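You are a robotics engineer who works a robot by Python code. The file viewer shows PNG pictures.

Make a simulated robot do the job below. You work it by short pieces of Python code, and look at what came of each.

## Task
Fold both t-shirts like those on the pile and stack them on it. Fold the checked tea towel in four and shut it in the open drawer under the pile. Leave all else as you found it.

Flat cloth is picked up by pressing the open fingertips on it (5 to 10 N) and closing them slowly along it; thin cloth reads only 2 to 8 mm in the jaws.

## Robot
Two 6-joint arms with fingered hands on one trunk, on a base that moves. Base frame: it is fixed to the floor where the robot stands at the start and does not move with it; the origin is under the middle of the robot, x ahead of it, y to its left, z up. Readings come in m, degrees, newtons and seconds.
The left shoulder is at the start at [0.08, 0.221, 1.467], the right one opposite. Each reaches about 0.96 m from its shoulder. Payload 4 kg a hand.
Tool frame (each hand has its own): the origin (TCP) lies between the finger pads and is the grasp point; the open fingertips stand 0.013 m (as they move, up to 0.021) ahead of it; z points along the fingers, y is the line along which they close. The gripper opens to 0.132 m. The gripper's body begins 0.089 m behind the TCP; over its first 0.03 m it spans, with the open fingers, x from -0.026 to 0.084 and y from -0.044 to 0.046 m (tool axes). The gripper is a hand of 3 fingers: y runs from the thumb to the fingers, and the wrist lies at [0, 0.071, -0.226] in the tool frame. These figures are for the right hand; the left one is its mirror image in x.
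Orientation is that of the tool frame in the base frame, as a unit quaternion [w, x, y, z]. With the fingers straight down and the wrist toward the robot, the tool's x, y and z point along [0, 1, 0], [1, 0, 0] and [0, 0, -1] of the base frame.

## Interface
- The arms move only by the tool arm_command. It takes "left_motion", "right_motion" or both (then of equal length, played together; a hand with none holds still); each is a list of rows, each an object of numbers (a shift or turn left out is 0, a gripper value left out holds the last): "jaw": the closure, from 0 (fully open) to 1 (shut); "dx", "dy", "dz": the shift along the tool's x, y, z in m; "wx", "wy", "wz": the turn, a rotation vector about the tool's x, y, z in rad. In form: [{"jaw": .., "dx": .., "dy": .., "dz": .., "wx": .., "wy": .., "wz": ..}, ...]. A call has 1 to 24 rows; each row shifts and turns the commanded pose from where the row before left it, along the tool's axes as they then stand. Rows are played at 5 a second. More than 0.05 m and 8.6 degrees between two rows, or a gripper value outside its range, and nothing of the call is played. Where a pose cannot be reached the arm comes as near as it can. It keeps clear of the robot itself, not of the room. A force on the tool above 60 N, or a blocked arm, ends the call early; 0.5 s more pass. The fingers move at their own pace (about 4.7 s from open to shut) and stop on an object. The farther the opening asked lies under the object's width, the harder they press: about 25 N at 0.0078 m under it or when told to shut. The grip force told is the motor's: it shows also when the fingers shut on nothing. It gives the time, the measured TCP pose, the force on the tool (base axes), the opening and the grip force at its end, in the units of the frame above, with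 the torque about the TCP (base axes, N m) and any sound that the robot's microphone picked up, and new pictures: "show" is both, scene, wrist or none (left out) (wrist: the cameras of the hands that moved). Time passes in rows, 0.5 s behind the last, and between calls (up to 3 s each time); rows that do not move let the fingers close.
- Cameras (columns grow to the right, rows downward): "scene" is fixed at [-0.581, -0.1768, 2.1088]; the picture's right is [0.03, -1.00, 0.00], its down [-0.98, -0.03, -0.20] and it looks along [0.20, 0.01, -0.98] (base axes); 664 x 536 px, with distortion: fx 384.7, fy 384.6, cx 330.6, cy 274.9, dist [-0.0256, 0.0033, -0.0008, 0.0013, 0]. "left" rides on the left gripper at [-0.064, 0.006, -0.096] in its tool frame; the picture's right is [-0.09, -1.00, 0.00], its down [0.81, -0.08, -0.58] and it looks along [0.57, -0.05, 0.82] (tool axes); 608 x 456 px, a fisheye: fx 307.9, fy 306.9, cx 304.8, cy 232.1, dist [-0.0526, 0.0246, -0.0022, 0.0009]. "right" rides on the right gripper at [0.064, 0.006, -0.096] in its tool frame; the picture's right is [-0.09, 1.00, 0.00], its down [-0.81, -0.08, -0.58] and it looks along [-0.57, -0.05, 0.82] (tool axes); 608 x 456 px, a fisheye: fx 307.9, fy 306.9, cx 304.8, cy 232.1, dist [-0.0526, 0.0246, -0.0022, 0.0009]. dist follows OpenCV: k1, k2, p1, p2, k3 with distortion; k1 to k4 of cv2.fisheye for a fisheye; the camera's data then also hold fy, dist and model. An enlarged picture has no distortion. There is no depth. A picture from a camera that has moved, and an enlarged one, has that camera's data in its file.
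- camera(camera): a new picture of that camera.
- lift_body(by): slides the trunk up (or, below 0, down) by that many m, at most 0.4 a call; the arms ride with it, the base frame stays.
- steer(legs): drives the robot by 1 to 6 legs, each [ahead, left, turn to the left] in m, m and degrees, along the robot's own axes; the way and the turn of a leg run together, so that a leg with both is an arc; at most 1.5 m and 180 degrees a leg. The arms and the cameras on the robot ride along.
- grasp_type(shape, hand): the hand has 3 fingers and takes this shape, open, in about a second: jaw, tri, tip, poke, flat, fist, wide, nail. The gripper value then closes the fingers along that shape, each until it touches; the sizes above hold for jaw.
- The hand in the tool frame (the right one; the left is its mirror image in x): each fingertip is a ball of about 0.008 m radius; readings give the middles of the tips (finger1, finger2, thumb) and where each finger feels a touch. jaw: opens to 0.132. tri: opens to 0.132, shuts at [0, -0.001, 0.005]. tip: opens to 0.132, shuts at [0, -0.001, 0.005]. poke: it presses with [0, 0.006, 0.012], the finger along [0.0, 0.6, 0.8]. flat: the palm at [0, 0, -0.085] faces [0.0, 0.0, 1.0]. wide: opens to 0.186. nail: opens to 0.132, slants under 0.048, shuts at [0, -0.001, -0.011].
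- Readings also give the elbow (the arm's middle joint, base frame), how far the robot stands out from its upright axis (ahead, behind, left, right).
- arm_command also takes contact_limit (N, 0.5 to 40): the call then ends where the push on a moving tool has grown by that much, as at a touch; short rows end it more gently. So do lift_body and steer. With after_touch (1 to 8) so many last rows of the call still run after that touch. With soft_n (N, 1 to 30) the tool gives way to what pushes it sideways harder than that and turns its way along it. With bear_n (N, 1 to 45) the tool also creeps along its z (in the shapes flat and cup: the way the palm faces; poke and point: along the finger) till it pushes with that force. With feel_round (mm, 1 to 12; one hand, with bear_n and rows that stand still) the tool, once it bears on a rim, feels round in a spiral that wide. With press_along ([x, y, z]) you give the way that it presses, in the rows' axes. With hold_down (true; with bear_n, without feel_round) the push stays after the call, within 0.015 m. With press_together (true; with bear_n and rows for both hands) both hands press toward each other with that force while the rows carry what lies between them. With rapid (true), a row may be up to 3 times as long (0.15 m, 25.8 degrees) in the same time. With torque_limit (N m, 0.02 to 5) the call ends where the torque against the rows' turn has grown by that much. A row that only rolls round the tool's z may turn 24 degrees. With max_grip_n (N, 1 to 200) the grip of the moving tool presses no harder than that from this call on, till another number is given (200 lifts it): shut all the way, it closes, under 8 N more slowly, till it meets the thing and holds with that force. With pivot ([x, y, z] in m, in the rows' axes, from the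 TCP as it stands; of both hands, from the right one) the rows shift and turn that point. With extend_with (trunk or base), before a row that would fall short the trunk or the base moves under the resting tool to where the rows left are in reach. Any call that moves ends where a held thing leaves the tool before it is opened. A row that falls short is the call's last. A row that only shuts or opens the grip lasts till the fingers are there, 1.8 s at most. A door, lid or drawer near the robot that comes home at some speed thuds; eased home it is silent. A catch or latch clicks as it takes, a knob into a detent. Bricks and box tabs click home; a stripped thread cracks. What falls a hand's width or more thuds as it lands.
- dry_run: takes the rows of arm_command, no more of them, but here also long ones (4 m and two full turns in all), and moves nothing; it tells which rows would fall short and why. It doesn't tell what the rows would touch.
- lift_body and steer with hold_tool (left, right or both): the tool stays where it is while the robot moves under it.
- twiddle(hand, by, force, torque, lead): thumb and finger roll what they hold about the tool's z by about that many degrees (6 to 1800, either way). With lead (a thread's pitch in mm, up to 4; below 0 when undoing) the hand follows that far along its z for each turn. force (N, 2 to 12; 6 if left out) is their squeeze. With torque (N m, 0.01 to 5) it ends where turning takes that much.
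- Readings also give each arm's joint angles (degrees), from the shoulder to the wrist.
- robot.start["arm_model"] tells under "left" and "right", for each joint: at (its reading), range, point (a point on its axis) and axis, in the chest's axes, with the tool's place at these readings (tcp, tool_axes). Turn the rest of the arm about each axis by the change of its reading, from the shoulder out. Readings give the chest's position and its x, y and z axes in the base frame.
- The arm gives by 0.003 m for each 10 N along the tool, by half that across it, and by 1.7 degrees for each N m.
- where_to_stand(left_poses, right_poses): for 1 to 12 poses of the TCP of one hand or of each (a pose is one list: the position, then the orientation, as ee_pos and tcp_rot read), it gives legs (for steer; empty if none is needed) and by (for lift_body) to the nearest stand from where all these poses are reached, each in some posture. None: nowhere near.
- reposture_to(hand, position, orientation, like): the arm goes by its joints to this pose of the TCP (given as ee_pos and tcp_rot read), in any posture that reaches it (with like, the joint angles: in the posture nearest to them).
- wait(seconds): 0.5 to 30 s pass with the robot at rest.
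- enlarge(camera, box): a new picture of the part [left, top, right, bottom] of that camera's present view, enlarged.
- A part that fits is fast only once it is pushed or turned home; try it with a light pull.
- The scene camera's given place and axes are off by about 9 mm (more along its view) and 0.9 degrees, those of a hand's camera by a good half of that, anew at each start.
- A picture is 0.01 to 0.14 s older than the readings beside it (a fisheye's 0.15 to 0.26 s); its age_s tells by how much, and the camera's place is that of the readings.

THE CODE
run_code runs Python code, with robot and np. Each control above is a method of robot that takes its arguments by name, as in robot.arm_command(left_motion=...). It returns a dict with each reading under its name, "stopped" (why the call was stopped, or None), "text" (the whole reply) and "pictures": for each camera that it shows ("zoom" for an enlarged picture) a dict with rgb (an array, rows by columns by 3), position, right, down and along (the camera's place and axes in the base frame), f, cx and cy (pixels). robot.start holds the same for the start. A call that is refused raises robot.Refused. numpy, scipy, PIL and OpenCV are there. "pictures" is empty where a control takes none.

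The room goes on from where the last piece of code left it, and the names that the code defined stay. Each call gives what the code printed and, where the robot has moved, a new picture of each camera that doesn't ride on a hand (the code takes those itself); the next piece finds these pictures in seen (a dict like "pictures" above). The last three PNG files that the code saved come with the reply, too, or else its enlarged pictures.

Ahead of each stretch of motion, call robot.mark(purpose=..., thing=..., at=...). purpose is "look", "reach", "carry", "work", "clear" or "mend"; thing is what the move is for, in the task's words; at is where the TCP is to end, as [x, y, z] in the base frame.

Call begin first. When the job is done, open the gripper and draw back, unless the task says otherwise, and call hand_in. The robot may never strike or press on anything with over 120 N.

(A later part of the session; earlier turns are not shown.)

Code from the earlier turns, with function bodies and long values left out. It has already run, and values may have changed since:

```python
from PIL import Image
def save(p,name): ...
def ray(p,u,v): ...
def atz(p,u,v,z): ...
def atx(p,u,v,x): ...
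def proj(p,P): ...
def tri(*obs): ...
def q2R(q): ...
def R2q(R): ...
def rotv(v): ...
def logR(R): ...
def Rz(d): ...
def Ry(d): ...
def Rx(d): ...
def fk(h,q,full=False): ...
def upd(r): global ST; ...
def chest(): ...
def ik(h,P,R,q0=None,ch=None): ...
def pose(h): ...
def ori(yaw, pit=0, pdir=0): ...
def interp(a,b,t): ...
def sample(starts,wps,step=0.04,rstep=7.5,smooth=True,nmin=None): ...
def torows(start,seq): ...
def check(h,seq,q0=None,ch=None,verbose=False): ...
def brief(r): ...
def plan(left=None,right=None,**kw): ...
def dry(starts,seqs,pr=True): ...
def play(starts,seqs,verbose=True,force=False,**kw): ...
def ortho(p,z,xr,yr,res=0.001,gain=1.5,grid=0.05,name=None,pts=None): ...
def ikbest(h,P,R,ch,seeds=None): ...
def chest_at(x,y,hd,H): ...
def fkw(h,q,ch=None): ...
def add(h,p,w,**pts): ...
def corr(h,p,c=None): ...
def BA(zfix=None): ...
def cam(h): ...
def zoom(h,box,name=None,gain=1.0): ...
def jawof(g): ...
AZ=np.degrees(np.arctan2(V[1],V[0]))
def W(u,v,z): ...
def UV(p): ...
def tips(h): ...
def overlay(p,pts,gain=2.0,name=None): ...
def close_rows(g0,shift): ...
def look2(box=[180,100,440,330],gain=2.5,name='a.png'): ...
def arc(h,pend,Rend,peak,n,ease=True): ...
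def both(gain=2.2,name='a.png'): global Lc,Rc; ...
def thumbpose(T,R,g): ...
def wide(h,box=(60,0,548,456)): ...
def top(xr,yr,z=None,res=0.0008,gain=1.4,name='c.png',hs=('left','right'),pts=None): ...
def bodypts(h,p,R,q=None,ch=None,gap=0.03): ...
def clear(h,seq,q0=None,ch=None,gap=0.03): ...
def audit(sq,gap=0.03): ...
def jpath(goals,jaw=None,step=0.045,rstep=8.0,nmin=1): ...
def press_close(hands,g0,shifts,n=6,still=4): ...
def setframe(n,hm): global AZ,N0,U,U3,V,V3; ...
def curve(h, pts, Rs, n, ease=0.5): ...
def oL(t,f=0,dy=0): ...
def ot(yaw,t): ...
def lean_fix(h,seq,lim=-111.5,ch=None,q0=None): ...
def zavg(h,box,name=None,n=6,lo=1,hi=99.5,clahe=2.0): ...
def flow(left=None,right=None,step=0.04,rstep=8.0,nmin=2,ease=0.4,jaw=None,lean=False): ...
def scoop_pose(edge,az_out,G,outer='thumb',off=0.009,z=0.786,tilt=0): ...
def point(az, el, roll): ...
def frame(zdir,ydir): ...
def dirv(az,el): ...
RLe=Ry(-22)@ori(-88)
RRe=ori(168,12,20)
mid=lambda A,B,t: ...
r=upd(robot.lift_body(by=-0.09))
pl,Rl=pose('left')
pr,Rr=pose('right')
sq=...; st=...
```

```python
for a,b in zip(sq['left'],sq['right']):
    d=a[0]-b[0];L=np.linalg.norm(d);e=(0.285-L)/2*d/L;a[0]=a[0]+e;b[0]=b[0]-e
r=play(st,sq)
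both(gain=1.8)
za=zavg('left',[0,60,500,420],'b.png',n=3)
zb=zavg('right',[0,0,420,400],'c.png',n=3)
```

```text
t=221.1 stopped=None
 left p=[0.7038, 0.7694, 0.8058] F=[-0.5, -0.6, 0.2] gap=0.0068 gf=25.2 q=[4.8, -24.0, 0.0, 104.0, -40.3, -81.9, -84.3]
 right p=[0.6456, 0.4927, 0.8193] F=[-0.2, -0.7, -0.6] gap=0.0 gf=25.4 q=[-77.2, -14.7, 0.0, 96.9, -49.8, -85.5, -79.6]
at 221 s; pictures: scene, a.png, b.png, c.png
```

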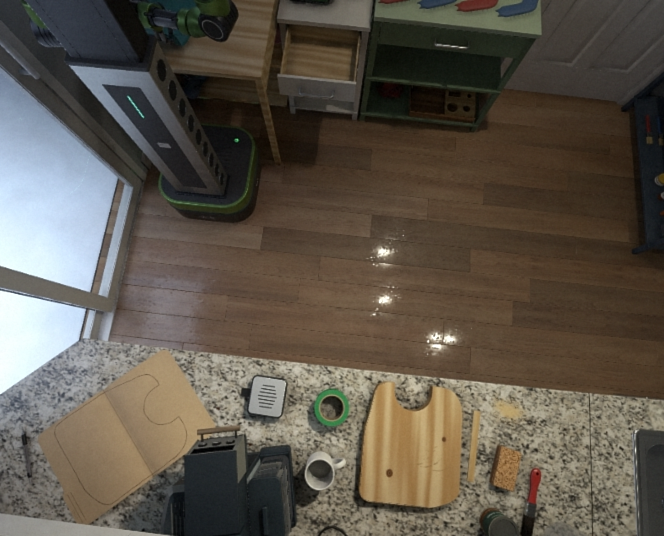

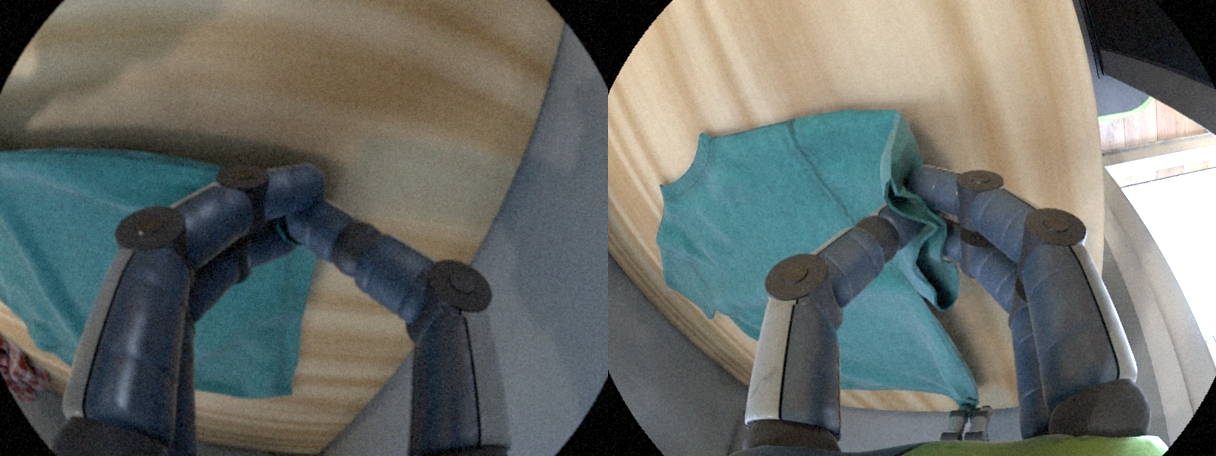

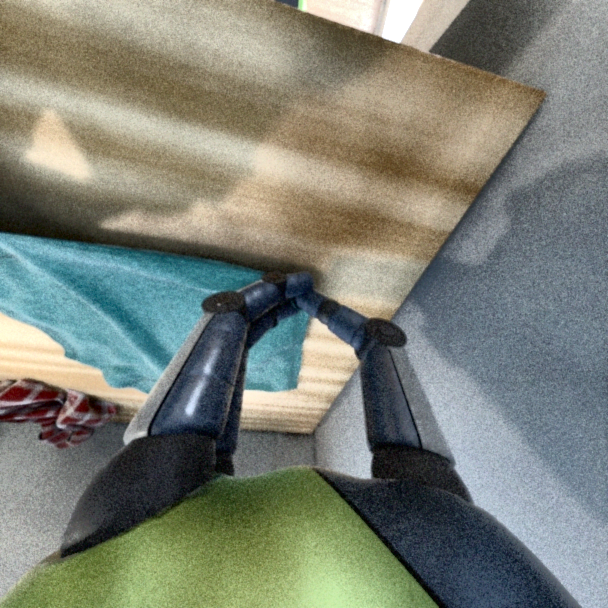

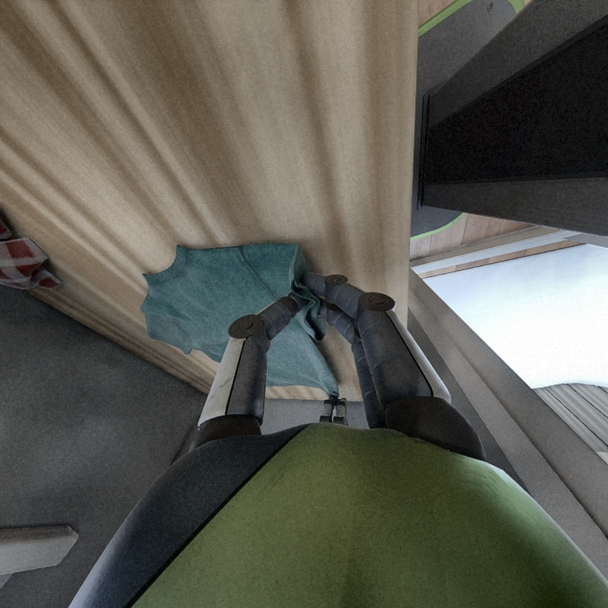

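```python
zb=zavg('right',[40,90,260,340],'a.png',n=4)
a=ortho(cam('left'),0.766,(0.58,1.18),(0.32,0.88),res=0.001,gain=2.2);b=ortho(cam('right'),0.766,(0.58,1.18),(0.32,0.88),res=0.001,gain=1.8)
Image.fromarray(np.hstack([a,b])).save('b.png')
```

```text
at 221 s; pictures: a.png, b.png
```

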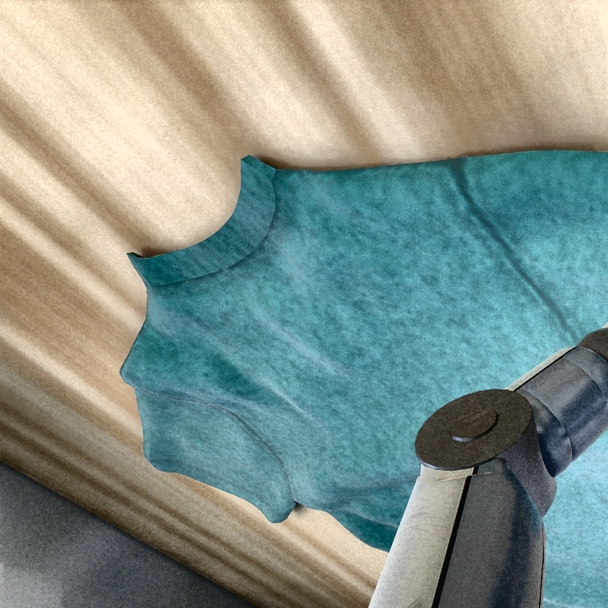

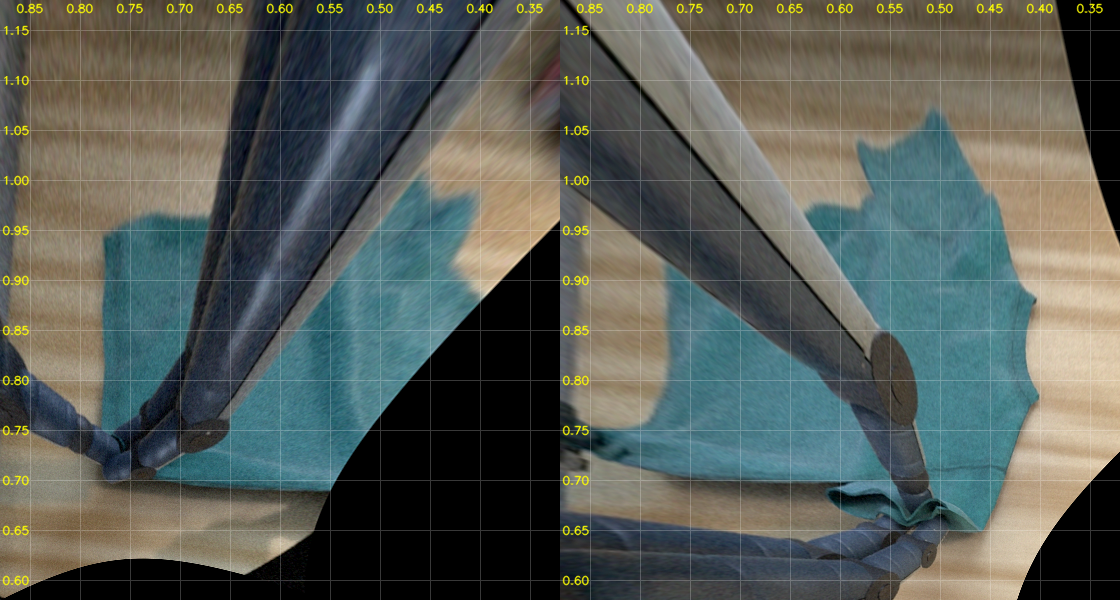

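```python
setframe([0.833,0.402],[0.822,0.778]);print(AZ,UV(pose('left')[0]),UV(pose('right')[0]))
robot.mark(purpose='work',thing='teal t-shirt, fold near side in',at=list(W(0.23,0.0,0.79)))
st,sq=flow(left=[(W(0.369,-0.098,0.812),ori(-90)),(W(0.369,-0.075,0.812),ori(-90)),(W(0.368,-0.052,0.798),ori(-90)),(W(0.368,-0.040,0.783),ori(-90))],
           right=[(W(0.097,-0.135,0.852),ori(165,6,0)),(W(0.098,-0.075,0.862),ori(174,2,0)),(W(0.10,-0.012,0.83),ori(184)),(W(0.10,0.02,0.79),ori(190))],step=0.02)
print([round(float(np.linalg.norm(a[0]-b[0])),3) for a,b in zip(sq['left'],sq['right'])])
audit(sq);r=play(st,sq)
both(gain=1.8)
zr=zavg('right',[100,0,560,330],'b.png',n=2)
a=ortho(cam('left'),0.768,(0.68,1.1),(0.35,0.85),res=0.0008,gain=2.2);b=ortho(zr,0.768,(0.68,1.1),(0.35,0.85),res=0.0008,gain=1.8)
Image.fromarray(np.hstack([a,b])).save('c.png')
```

```text
1.675728353996888 [ 0.371  -0.1184] [ 0.0961 -0.1847]
[0.282, 0.28, 0.279, 0.277, 0.277, 0.276, 0.276, 0.275, 0.274, 0.273, 0.273, 0.273, 0.273, 0.274, 0.275]
left 15 {'wall': 0.056, 'far': 0.422, 'sill': 0.372, 'top': 0.054, 'ik': 0.0} [  4. -11.   0.  90. -41. -81. -83.]
right 15 {'wall': 0.34, 'far': 0.324, 'sill': 0.315, 'top': 0.061, 'ik': 0.0} [ -40.    5.    0.   75.  -24.  -45. -142.]
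between 0.083
t=224.7 stopped=None
 left p=[0.7829, 0.7689, 0.7826] F=[-0.5, -0.4, 0.9] gap=0.0068 gf=25.4 q=[4.4, -11.5, 0.0, 90.5, -40.4, -81.4, -83.3]
 right p=[0.8499, 0.5037, 0.7905] F=[0.3, 0.1, 0.1] gap=0.0 gf=25.2 q=[-40.6, 4.0, 0.0, 75.7, -24.3, -44.9, -141.3]
at 225 s; pictures: scene, a.png, b.png, c.png
```

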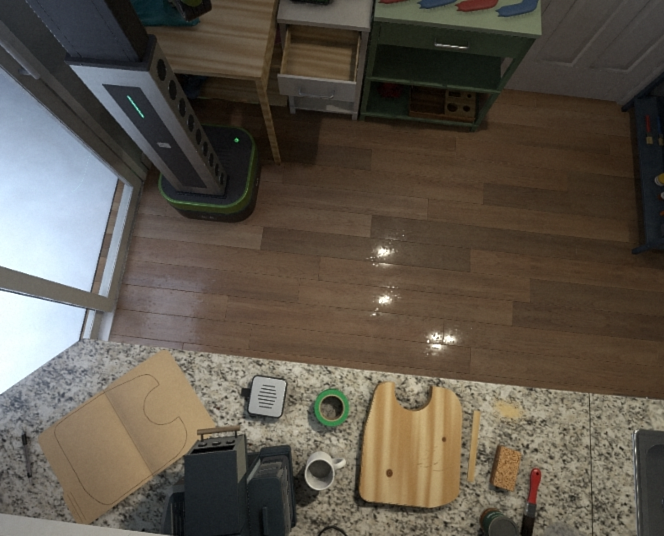

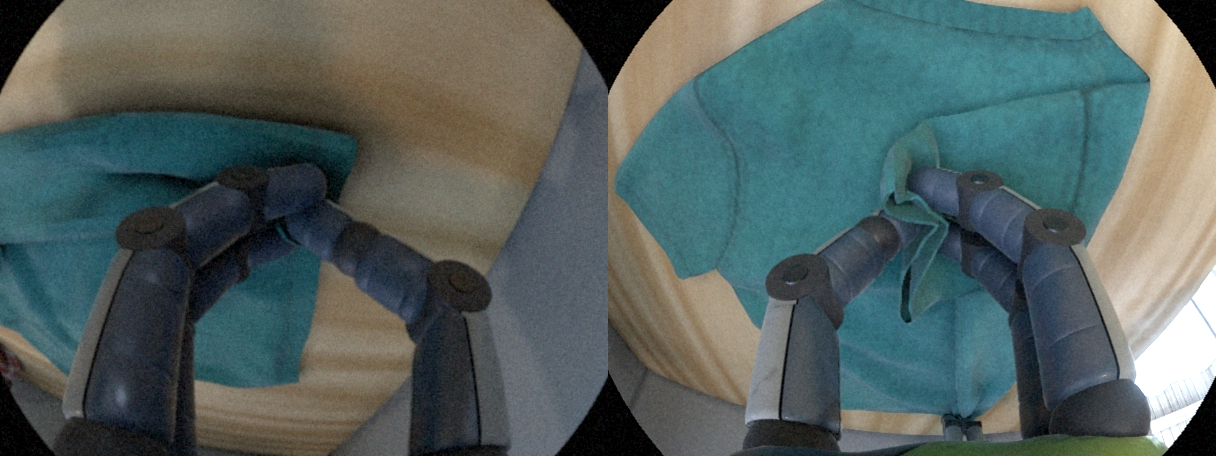

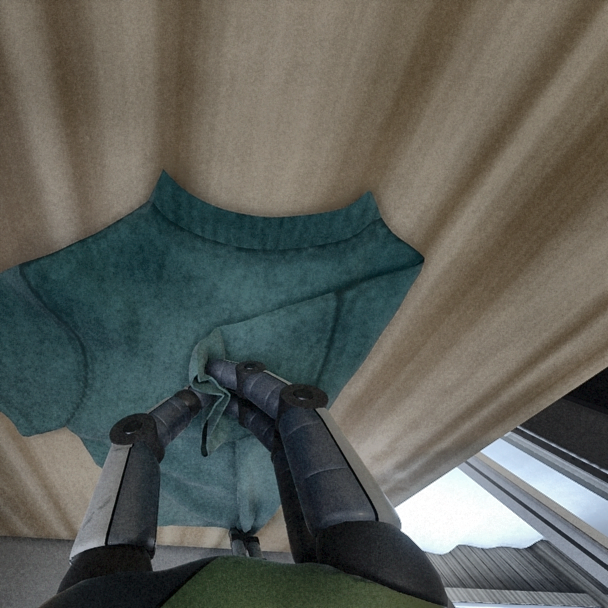

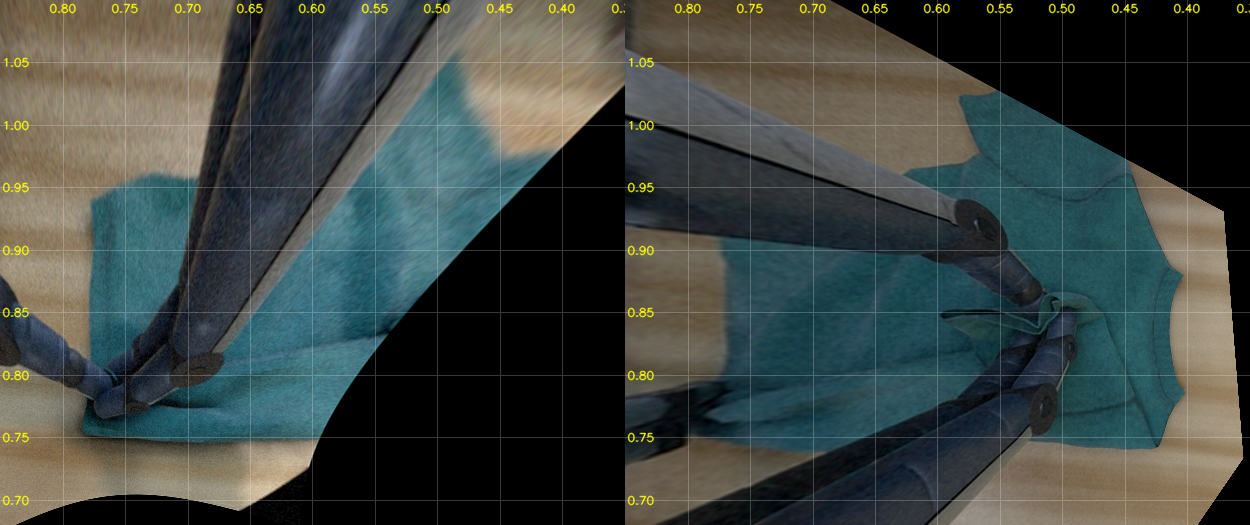

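```python
pl,Rl=pose('left');pr,Rr=pose('right')
st,sq=plan(left=[(pl+[0.010,0.002,0],Rl),(pl+[0.012,0.002,0.001],Rl,jawof(0.03)),(pl+[0.03,0.002,0.006],Rl)],
           right=[(pr+[0.02,0,-0.002],Rr),(pr+[0.036,0.002,-0.001],Ry(-5)@Rr,jawof(0.034)),(pr+[0.08,0.006,0.0],Ry(-7)@Rr)],step=0.009,nmin=[3,6,5],smooth=False)
r=play(st,sq)
robot.mark(purpose='reach',thing='teal t-shirt, far side',at=[1.02,0.53,0.79])
st,sq=flow(left=[(pose('left')[0]+[0.01,0,0.04],Rl),([0.90,0.745,0.90],ori(-92,4,0))],right=[(pose('right')[0]+[0.01,0,0.04],Rr),([0.99,0.50,0.91],ori(185,4,0))],step=0.03)
audit(sq);r=play(st,sq)
both(gain=1.8)
a=ortho(cam('left'),0.768,(0.68,1.12),(0.35,0.85),res=0.0008,gain=2.2);b=ortho(cam('right'),0.768,(0.68,1.12),(0.35,0.85),res=0.0008,gain=1.8)
Image.fromarray(np.hstack([a,b])).save('c.png')
```

```text
t=228.1 stopped=None
 left p=[0.8131, 0.7711, 0.7888] F=[-0.3, -0.1, 0.3] gap=0.0313 gf=0.1 q=[4.7, -7.3, 0.0, 87.8, -40.2, -82.3, -84.5]
 right p=[0.9304, 0.5094, 0.79] F=[-0.7, -1.2, -0.1] gap=0.0341 gf=0.0 q=[-37.0, 12.8, 0.0, 62.6, -31.8, -35.0, -137.7]
left 6 {'wall': 0.05, 'far': 0.318, 'sill': 0.268, 'top': 0.082, 'ik': 0.0} [  1.   1.   0.  97. -40. -94. -92.]
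right 6 {'wall': 0.328, 'far': 0.186, 'sill': 0.167, 'top': 0.071, 'ik': 0.0} [ -32.   19.    0.   75.  -20.  -54. -151.]
between 0.082
t=229.9 stopped=None
 left p=[0.8987, 0.7435, 0.9] F=[-0.6, 0.0, 0.6] gap=0.0313 gf=0.1 q=[0.3, 0.9, 0.0, 97.7, -40.5, -94.3, -92.1]
 right p=[0.9901, 0.4997, 0.9095] F=[-0.4, -0.4, -0.4] gap=0.0341 gf=0.1 q=[-32.1, 18.9, 0.0, 75.4, -19.7, -54.6, -151.2]
at 230 s; pictures: scene, a.png, c.png
```

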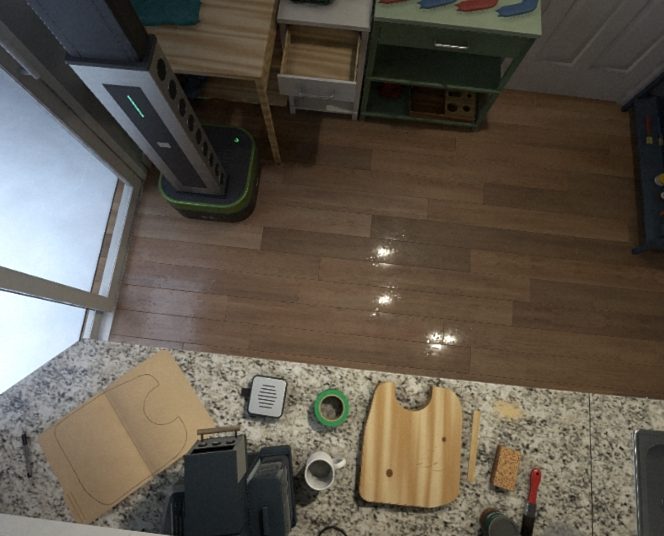

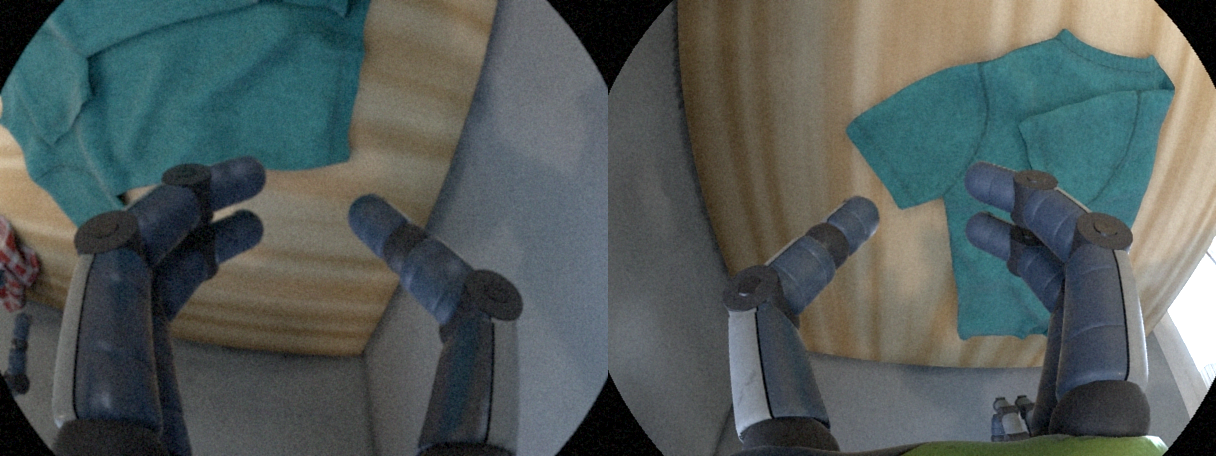

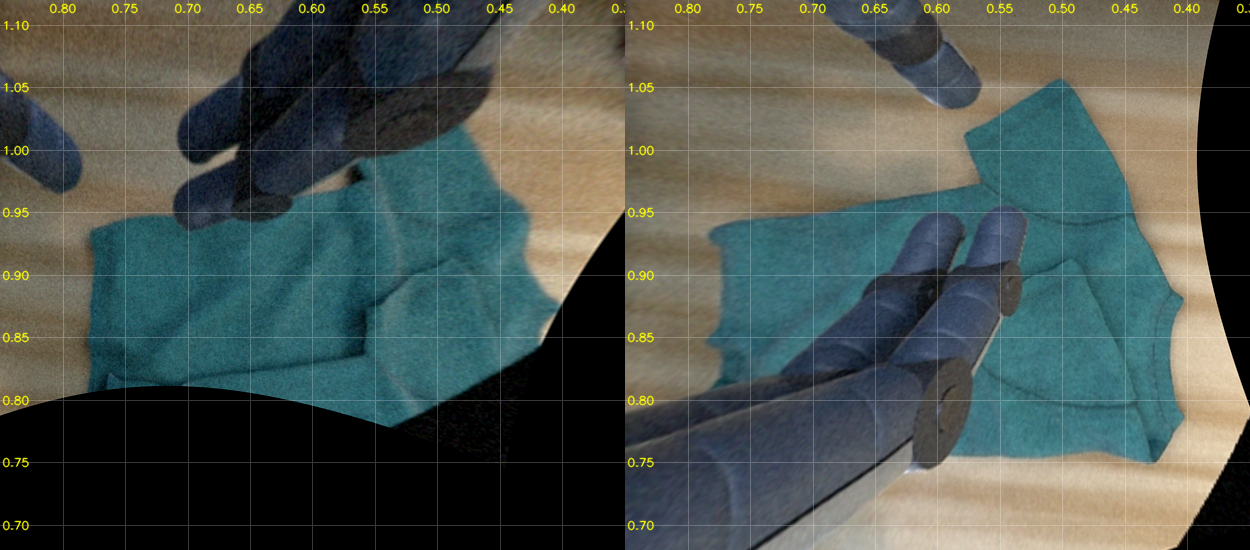

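```python
za=zavg('left',[150,0,420,190],'a.png',n=5)
zb=zavg('right',[335,270,465,360],'b.png',n=5)
```

```text
at 230 s; pictures: a.png, b.png
```

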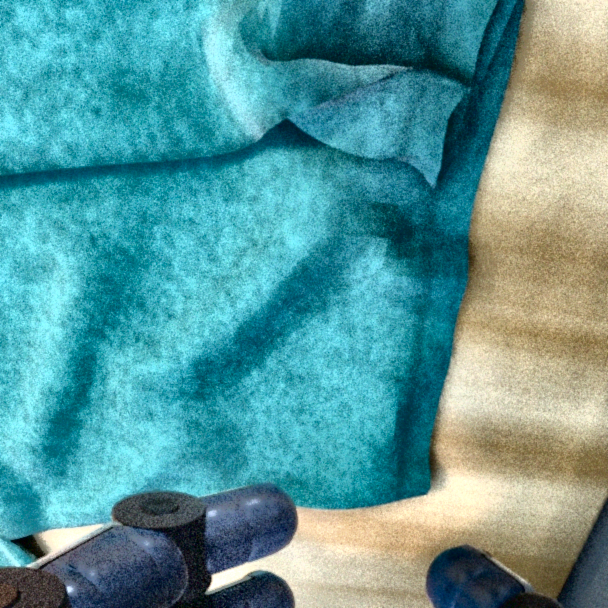

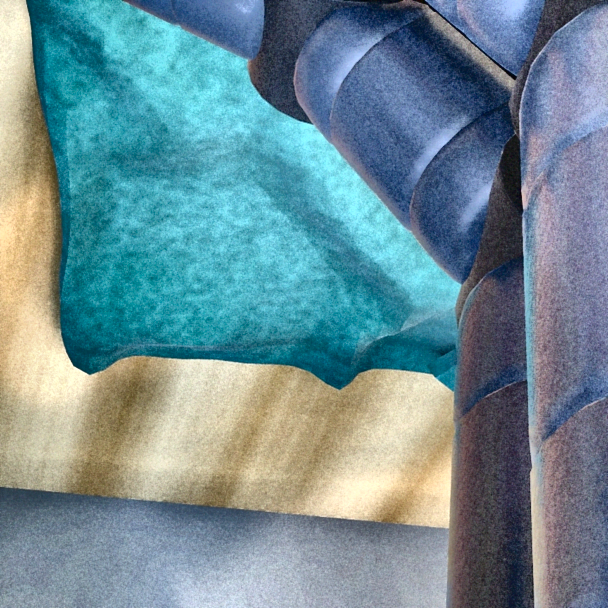

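```python
G=0.032
pR,RR=scoop_pose([1.041,0.527],13,G,tilt=1);RR=ori(193,1,193)
pL,RL=scoop_pose([0.944,0.745],16,G,tilt=1)
st,sq=flow(left=[(pL+[0,0,0.04+0.07],RL)],right=[(pR+[0,0,0.04+0.07],RR)],step=0.03,jaw={'left':G,'right':G})
audit(sq);r=play(st,sq)
r=upd(robot.lift_body(by=-0.07));brief(r)
za=zavg('left',[200,30,440,270],'a.png',n=5)
zb=zavg('right',[150,60,450,360],'b.png',n=3)
```

```text
left 11 {'wall': 0.055, 'far': 0.263, 'sill': 0.226, 'top': 0.166, 'ik': 0.0} [   8.   -1.    0.  100.   -9.  -60. -166.]
right 11 {'wall': 0.308, 'far': 0.15, 'sill': 0.121, 'top': 0.166, 'ik': 0.0} [ -31.   30.    0.   57.  -12.  -49. -161.]
between 0.082
t=233.3 stopped=None
 left p=[0.9285, 0.7407, 0.8964] F=[-0.6, -0.1, 0.3] gap=0.0319 gf=0.0 q=[7.8, -1.7, 0.0, 100.3, -8.7, -60.3, -166.3]
 right p=[1.0251, 0.524, 0.8959] F=[0.1, -0.2, 0.4] gap=0.0325 gf=0.1 q=[-31.0, 29.0, 0.0, 58.5, -12.1, -49.4, -161.1]
t=234.8 stopped=None
 left p=[0.9281, 0.7405, 0.8271] F=[-0.3, -0.3, 0.2] gap=0.0319 gf=0.0 q=[7.8, -1.7, 0.0, 100.5, -8.7, -60.4, -166.3]
 right p=[1.0249, 0.5238, 0.8265] F=[0.0, -0.1, -0.2] gap=0.0325 gf=0.0 q=[-31.0, 29.0, 0.0, 58.5, -12.0, -49.5, -161.1]
at 235 s; pictures: scene, a.png, b.png
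```

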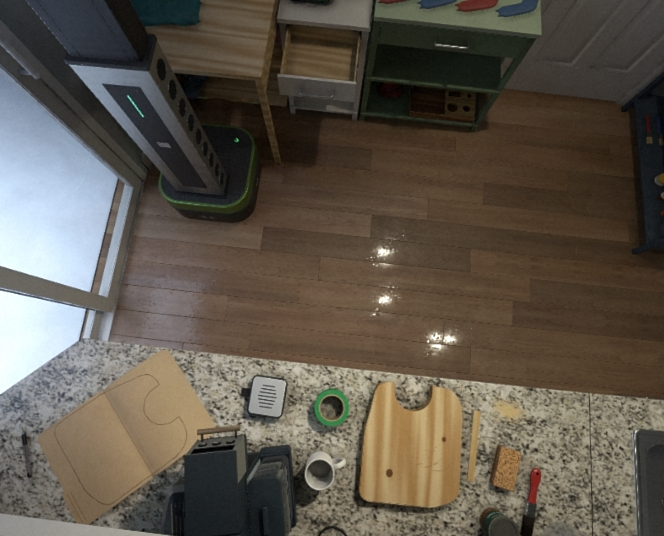

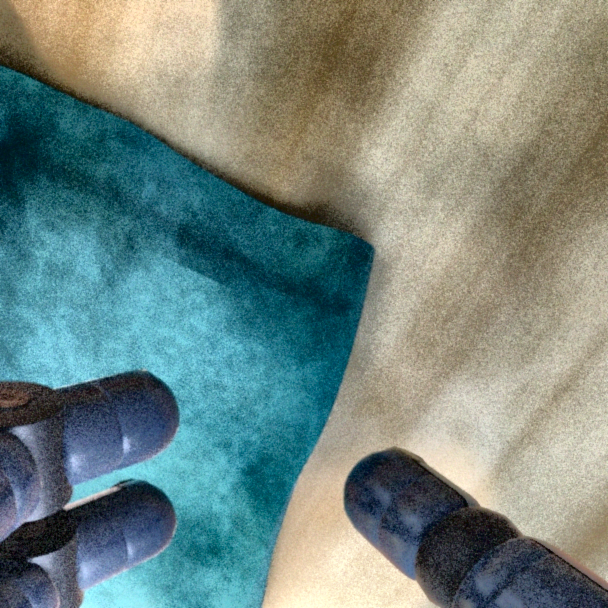

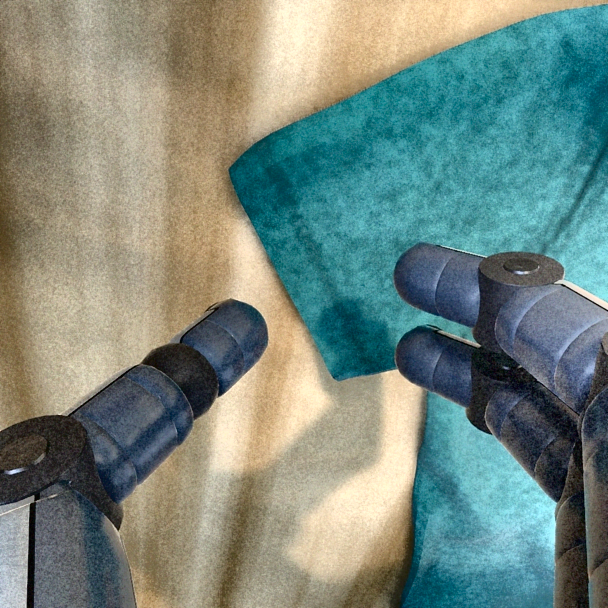

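```python
a=atz(zb,229,170,0.766);b=atz(zb,335,379,0.766);print(a,b)
e=a*0.62+b*0.38
pR,_=scoop_pose(e,13,G,off=0.010,z=0.785)
st,sq=flow(right=[(pR,RR)],step=0.015);r=play(st,sq,verbose=False)
r=upd(robot.arm_command(right_motion=[{}]*6,bear_n=7));print(tips('right'),r['right_force'])
r=press_close(['right'],G,{'right':0.014},n=7,still=0)
zavg('right',[180,90,440,340],'b.png',n=2);
print(UV(pose('right')[0]))
```

```text
[1.0569 0.5014 0.766 ] [1.0102 0.5804 0.766 ]
[[1.0033 0.5099 0.7706]
 [0.9979 0.534  0.7706]
 [1.048  0.5327 0.7707]] [-0.6, -0.3, 6.5]
t=239.6 stopped=None
 left p=[0.9283, 0.7402, 0.8267] F=[-0.5, -0.3, 0.5] gap=0.0319 gf=0.0 q=[7.7, -1.7, 0.0, 100.3, -8.8, -60.3, -166.3]
 right p=[1.0116, 0.5248, 0.7731] F=[1.7, 0.3, 7.0] gap=0.0109 gf=24.6 q=[-31.7, 29.7, 0.0, 48.2, -14.5, -40.7, -157.3]
[0.1175 0.1821]
at 240 s; pictures: scene, b.png
```

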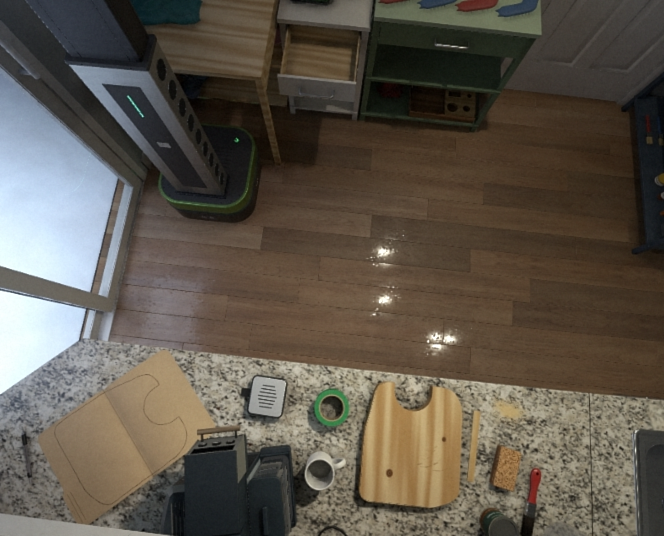

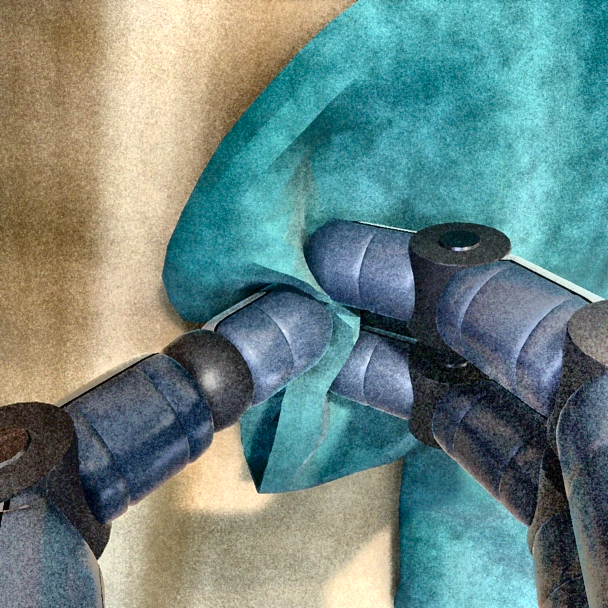

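```python
robot.mark(purpose='work',thing='teal t-shirt, fold far side in',at=list(W(0.117,-0.008,0.795)))
st,sq=flow(right=[(W(0.117,0.17,0.81),ori(191)),(W(0.116,0.13,0.848),ori(186)),(W(0.114,0.075,0.862),ori(180))],step=0.018)
audit(sq);r=play(st,sq)
both(gain=1.8)
za=zavg('left',[200,30,440,330],'b.png',n=4)
zb=zavg('right',[240,230,400,440],'c.png',n=3)
```

```text
right 11 {'wall': 0.308, 'far': 0.166, 'sill': 0.156, 'top': 0.055, 'ik': 0.0} [ -39.   12.    0.   90.  -23.  -69. -143.]
between 0.105
t=242.2 stopped=None
 left p=[0.9282, 0.7401, 0.8269] F=[0.0, 0.0, 0.2] gap=0.0319 gf=0.0 q=[7.7, -1.6, 0.0, 100.3, -8.8, -60.3, -166.2]
 right p=[0.9039, 0.5176, 0.8589] F=[0.3, -0.7, 0.1] gap=0.009 gf=25.0 q=[-39.1, 11.2, 0.0, 90.1, -23.5, -68.6, -142.1]
at 242 s; pictures: scene, a.png, b.png, c.png
```

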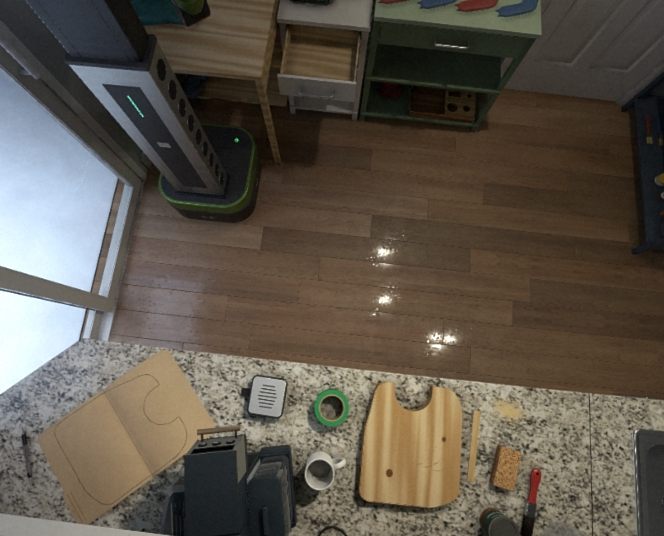

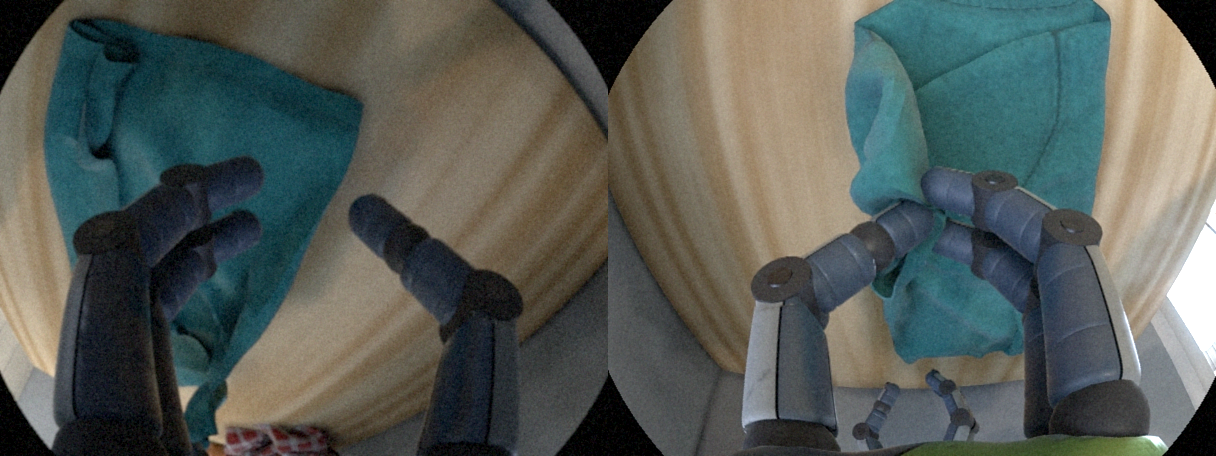

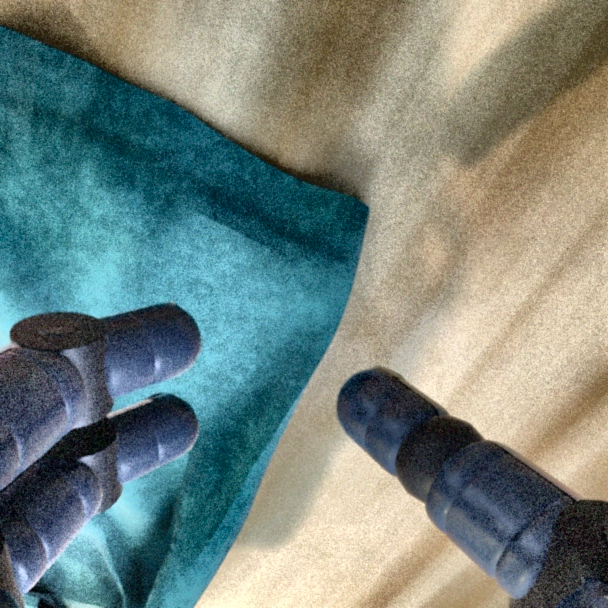

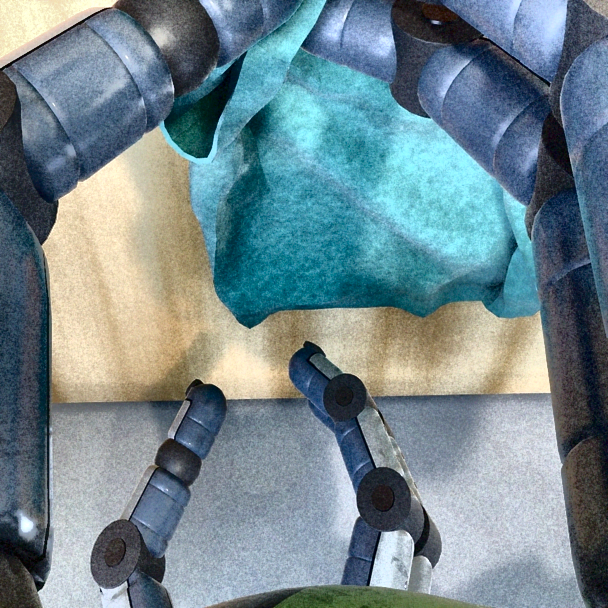

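```python
st,sq=flow(right=[(W(0.112,0.025,0.84),ori(175)),(W(0.112,-0.008,0.795),Ry(-8)@ori(170))],step=0.018)
audit(sq);r=play(st,sq)
both(gain=1.8)
za=zavg('left',[200,30,440,330],'b.png',n=4)
zr=zavg('right',[100,0,560,400],n=2)
a=ortho(cam('left'),0.768,(0.68,1.05),(0.35,0.85),res=0.0008,gain=2.2);b=ortho(zr,0.768,(0.68,1.05),(0.35,0.85),res=0.0008,gain=1.8)
Image.fromarray(np.hstack([a,b])).save('c.png')
```

```text
right 7 {'wall': 0.319, 'far': 0.283, 'sill': 0.277, 'top': 0.058, 'ik': 0.0} [ -50.   -1.    0.   92.  -42.  -65. -114.]
between 0.091
t=244.3 stopped=None
 left p=[0.9283, 0.74, 0.8268] F=[-0.1, -0.1, 0.2] gap=0.0319 gf=0.0 q=[7.7, -1.6, 0.0, 100.2, -8.8, -60.3, -166.2]
 right p=[0.8211, 0.5132, 0.7947] F=[-0.3, -0.6, 0.3] gap=0.009 gf=25.4 q=[-50.4, -1.0, 0.0, 92.0, -42.2, -65.8, -114.1]
at 244 s; pictures: scene, a.png, b.png, c.png
```

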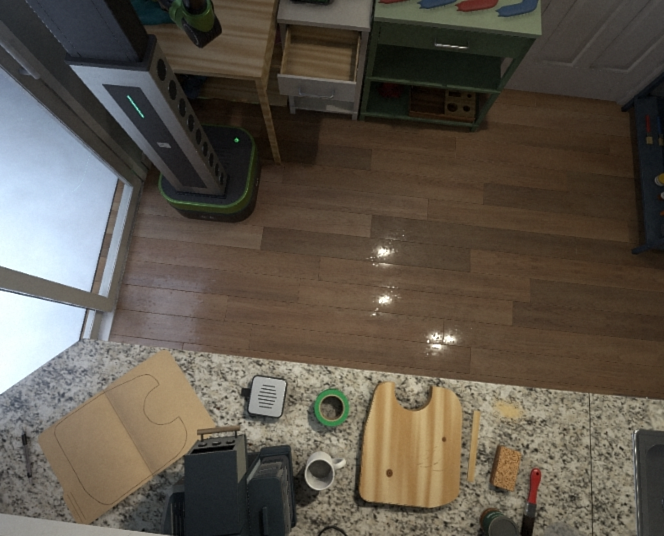

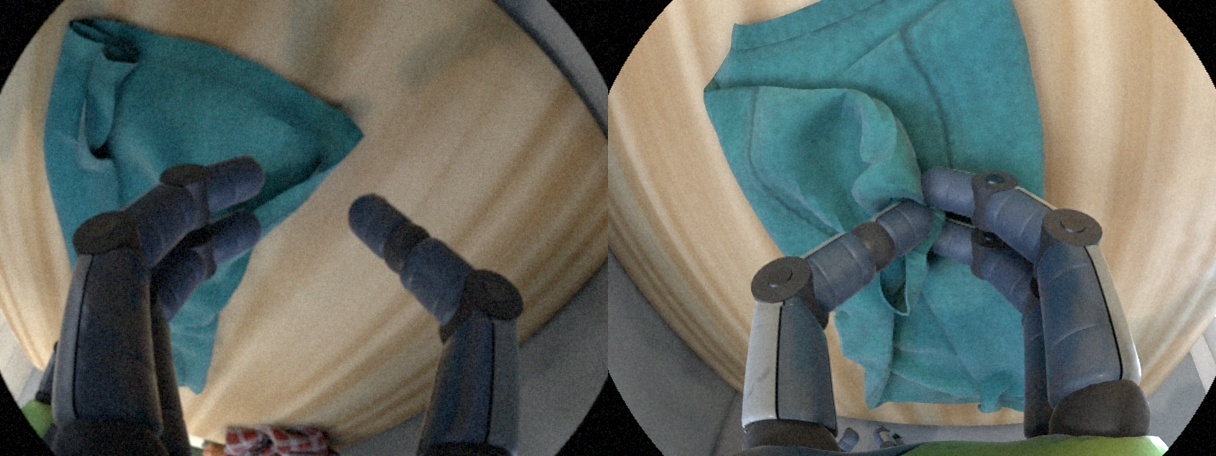

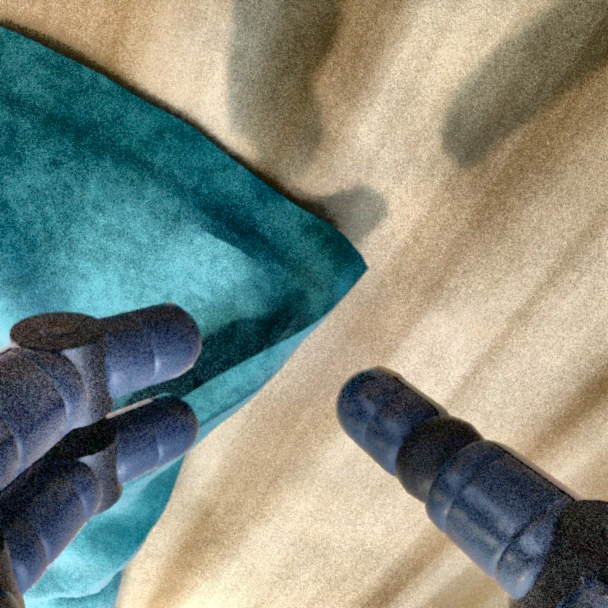

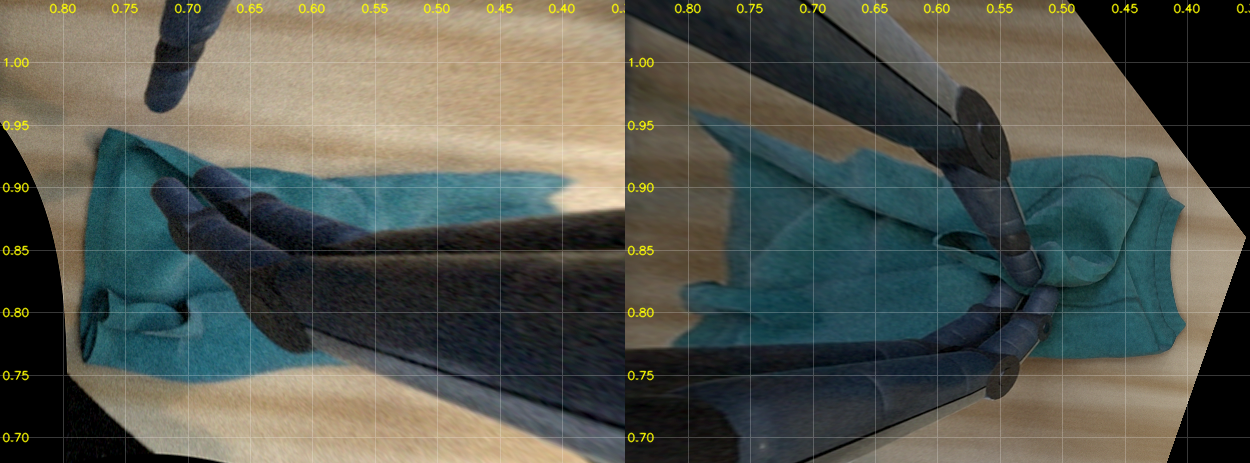

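```python
za=zavg('left',[290,70,390,190],'a.png',n=6)
zb=zavg('right',[225,335,305,425],'b.png',n=6)
print(tri((Lc,364,136),(Rc,262,408)))
```

```text
(array([0.9457, 0.7657, 0.7786]), [0.0002, 0.0002])
at 244 s; pictures: a.png, b.png
```

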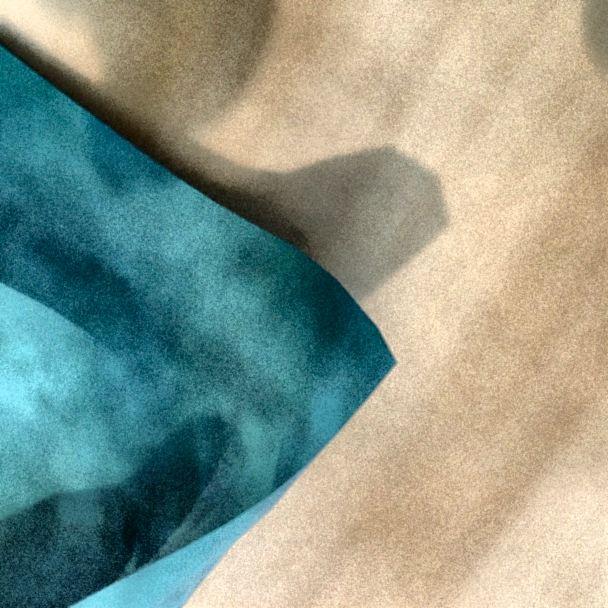

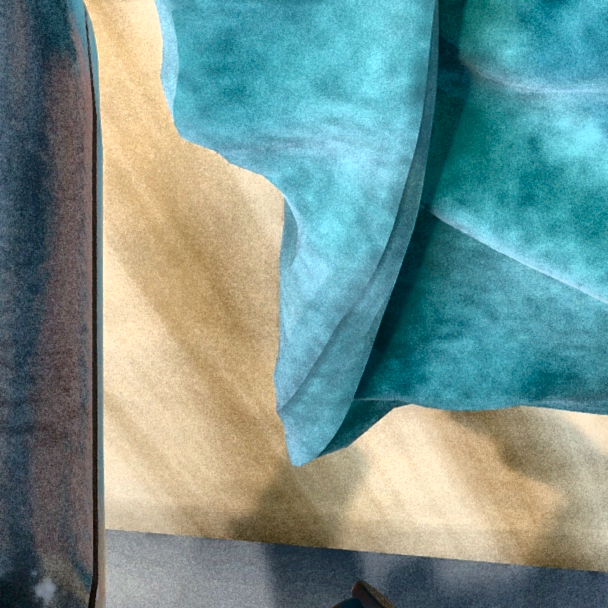

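```python
RL=ori(-165)
st,sq=flow(left=[([0.931,0.750,0.80],RL),([0.931,0.751,0.7785],RL)],step=0.012);r=play(st,sq,verbose=False)
zavg('left',[180,90,440,340],'a.png',n=2)
r=upd(robot.arm_command(left_motion=close_rows(0.032,0.0)));brief(r)
zavg('left',[180,90,440,340],'b.png',n=2)
zavg('right',[215,320,335,440],'c.png',n=2);
```

```text
t=248.0 stopped=None
 left p=[0.9313, 0.7509, 0.7788] F=[-0.6, -0.2, 0.2] gap=0.009 gf=25.0 q=[9.4, -1.4, 0.0, 91.8, -7.9, -50.7, -167.7]
 right p=[0.8213, 0.5132, 0.795] F=[-0.6, -0.3, 0.4] gap=0.009 gf=25.0 q=[-50.4, -1.0, 0.0, 92.1, -42.2, -65.8, -114.1]
at 249 s; pictures: scene, a.png, b.png, c.png
```

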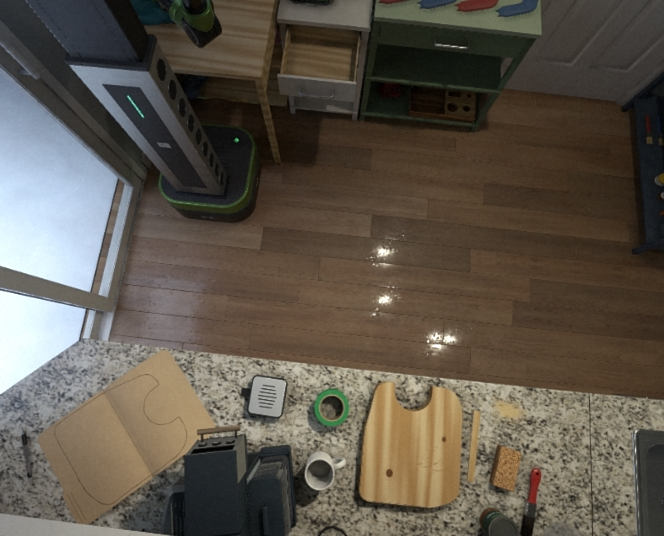

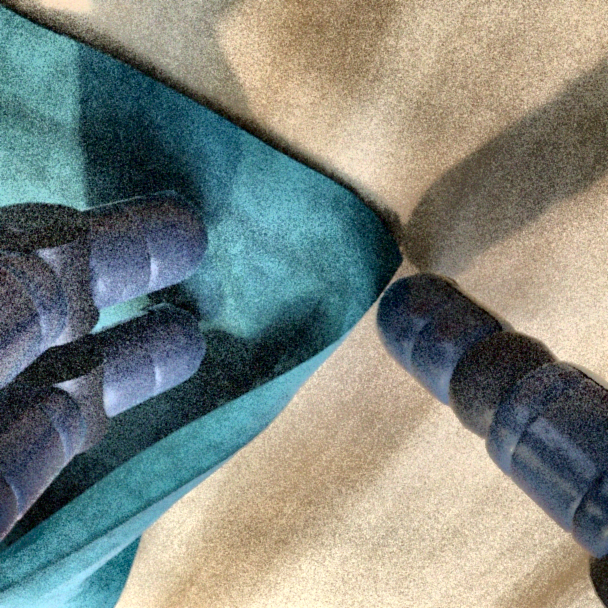

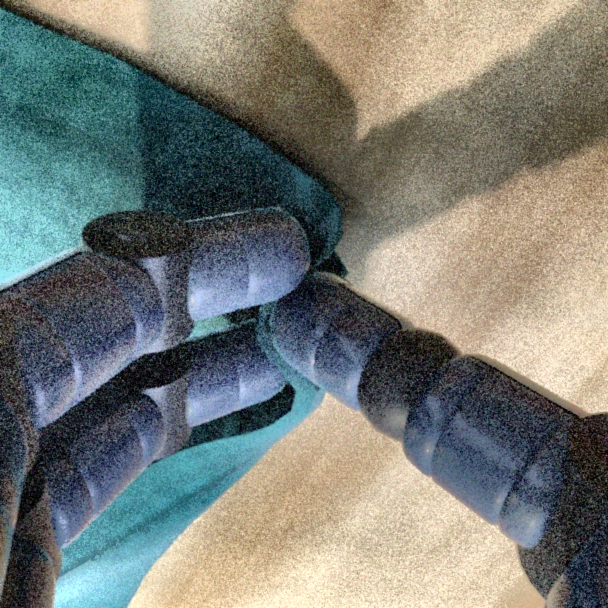

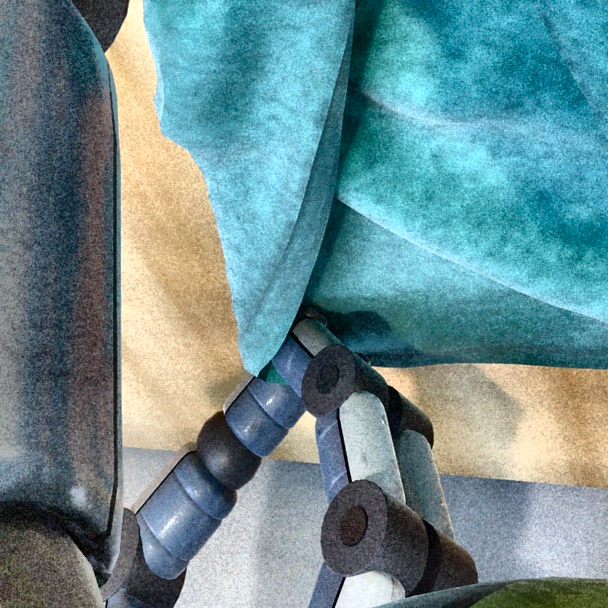

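```python
st,sq=flow(left=[([0.927,0.753,0.795],RL),([0.903,0.755,0.802],RL),([0.876,0.758,0.783],Ry(-8)@ori(-163))],step=0.011)
audit(sq);r=play(st,sq)
both(gain=1.8)
a=ortho(cam('left'),0.77,(0.68,1.05),(0.35,0.85),res=0.0008,gain=2.2);b=ortho(cam('right'),0.77,(0.68,1.05),(0.35,0.85),res=0.0008,gain=1.8)
Image.fromarray(np.hstack([a,b])).save('c.png')
```

```text
left 12 {'wall': 0.043, 'far': 0.262, 'sill': 0.252, 'top': 0.046, 'ik': 0.0} [  12.  -14.    0.  102.   -7.  -41. -167.]
between 0.097
t=254.7 stopped=None
 left p=[0.876, 0.758, 0.7833] F=[-0.6, -0.1, 0.3] gap=0.0087 gf=25.5 q=[12.0, -13.9, 0.0, 102.6, -7.3, -41.3, -167.2]
 right p=[0.8212, 0.5132, 0.7951] F=[-0.3, -0.4, 0.5] gap=0.009 gf=24.9 q=[-50.3, -1.0, 0.0, 92.0, -42.1, -65.7, -114.2]
at 255 s; pictures: scene, a.png, c.png
```

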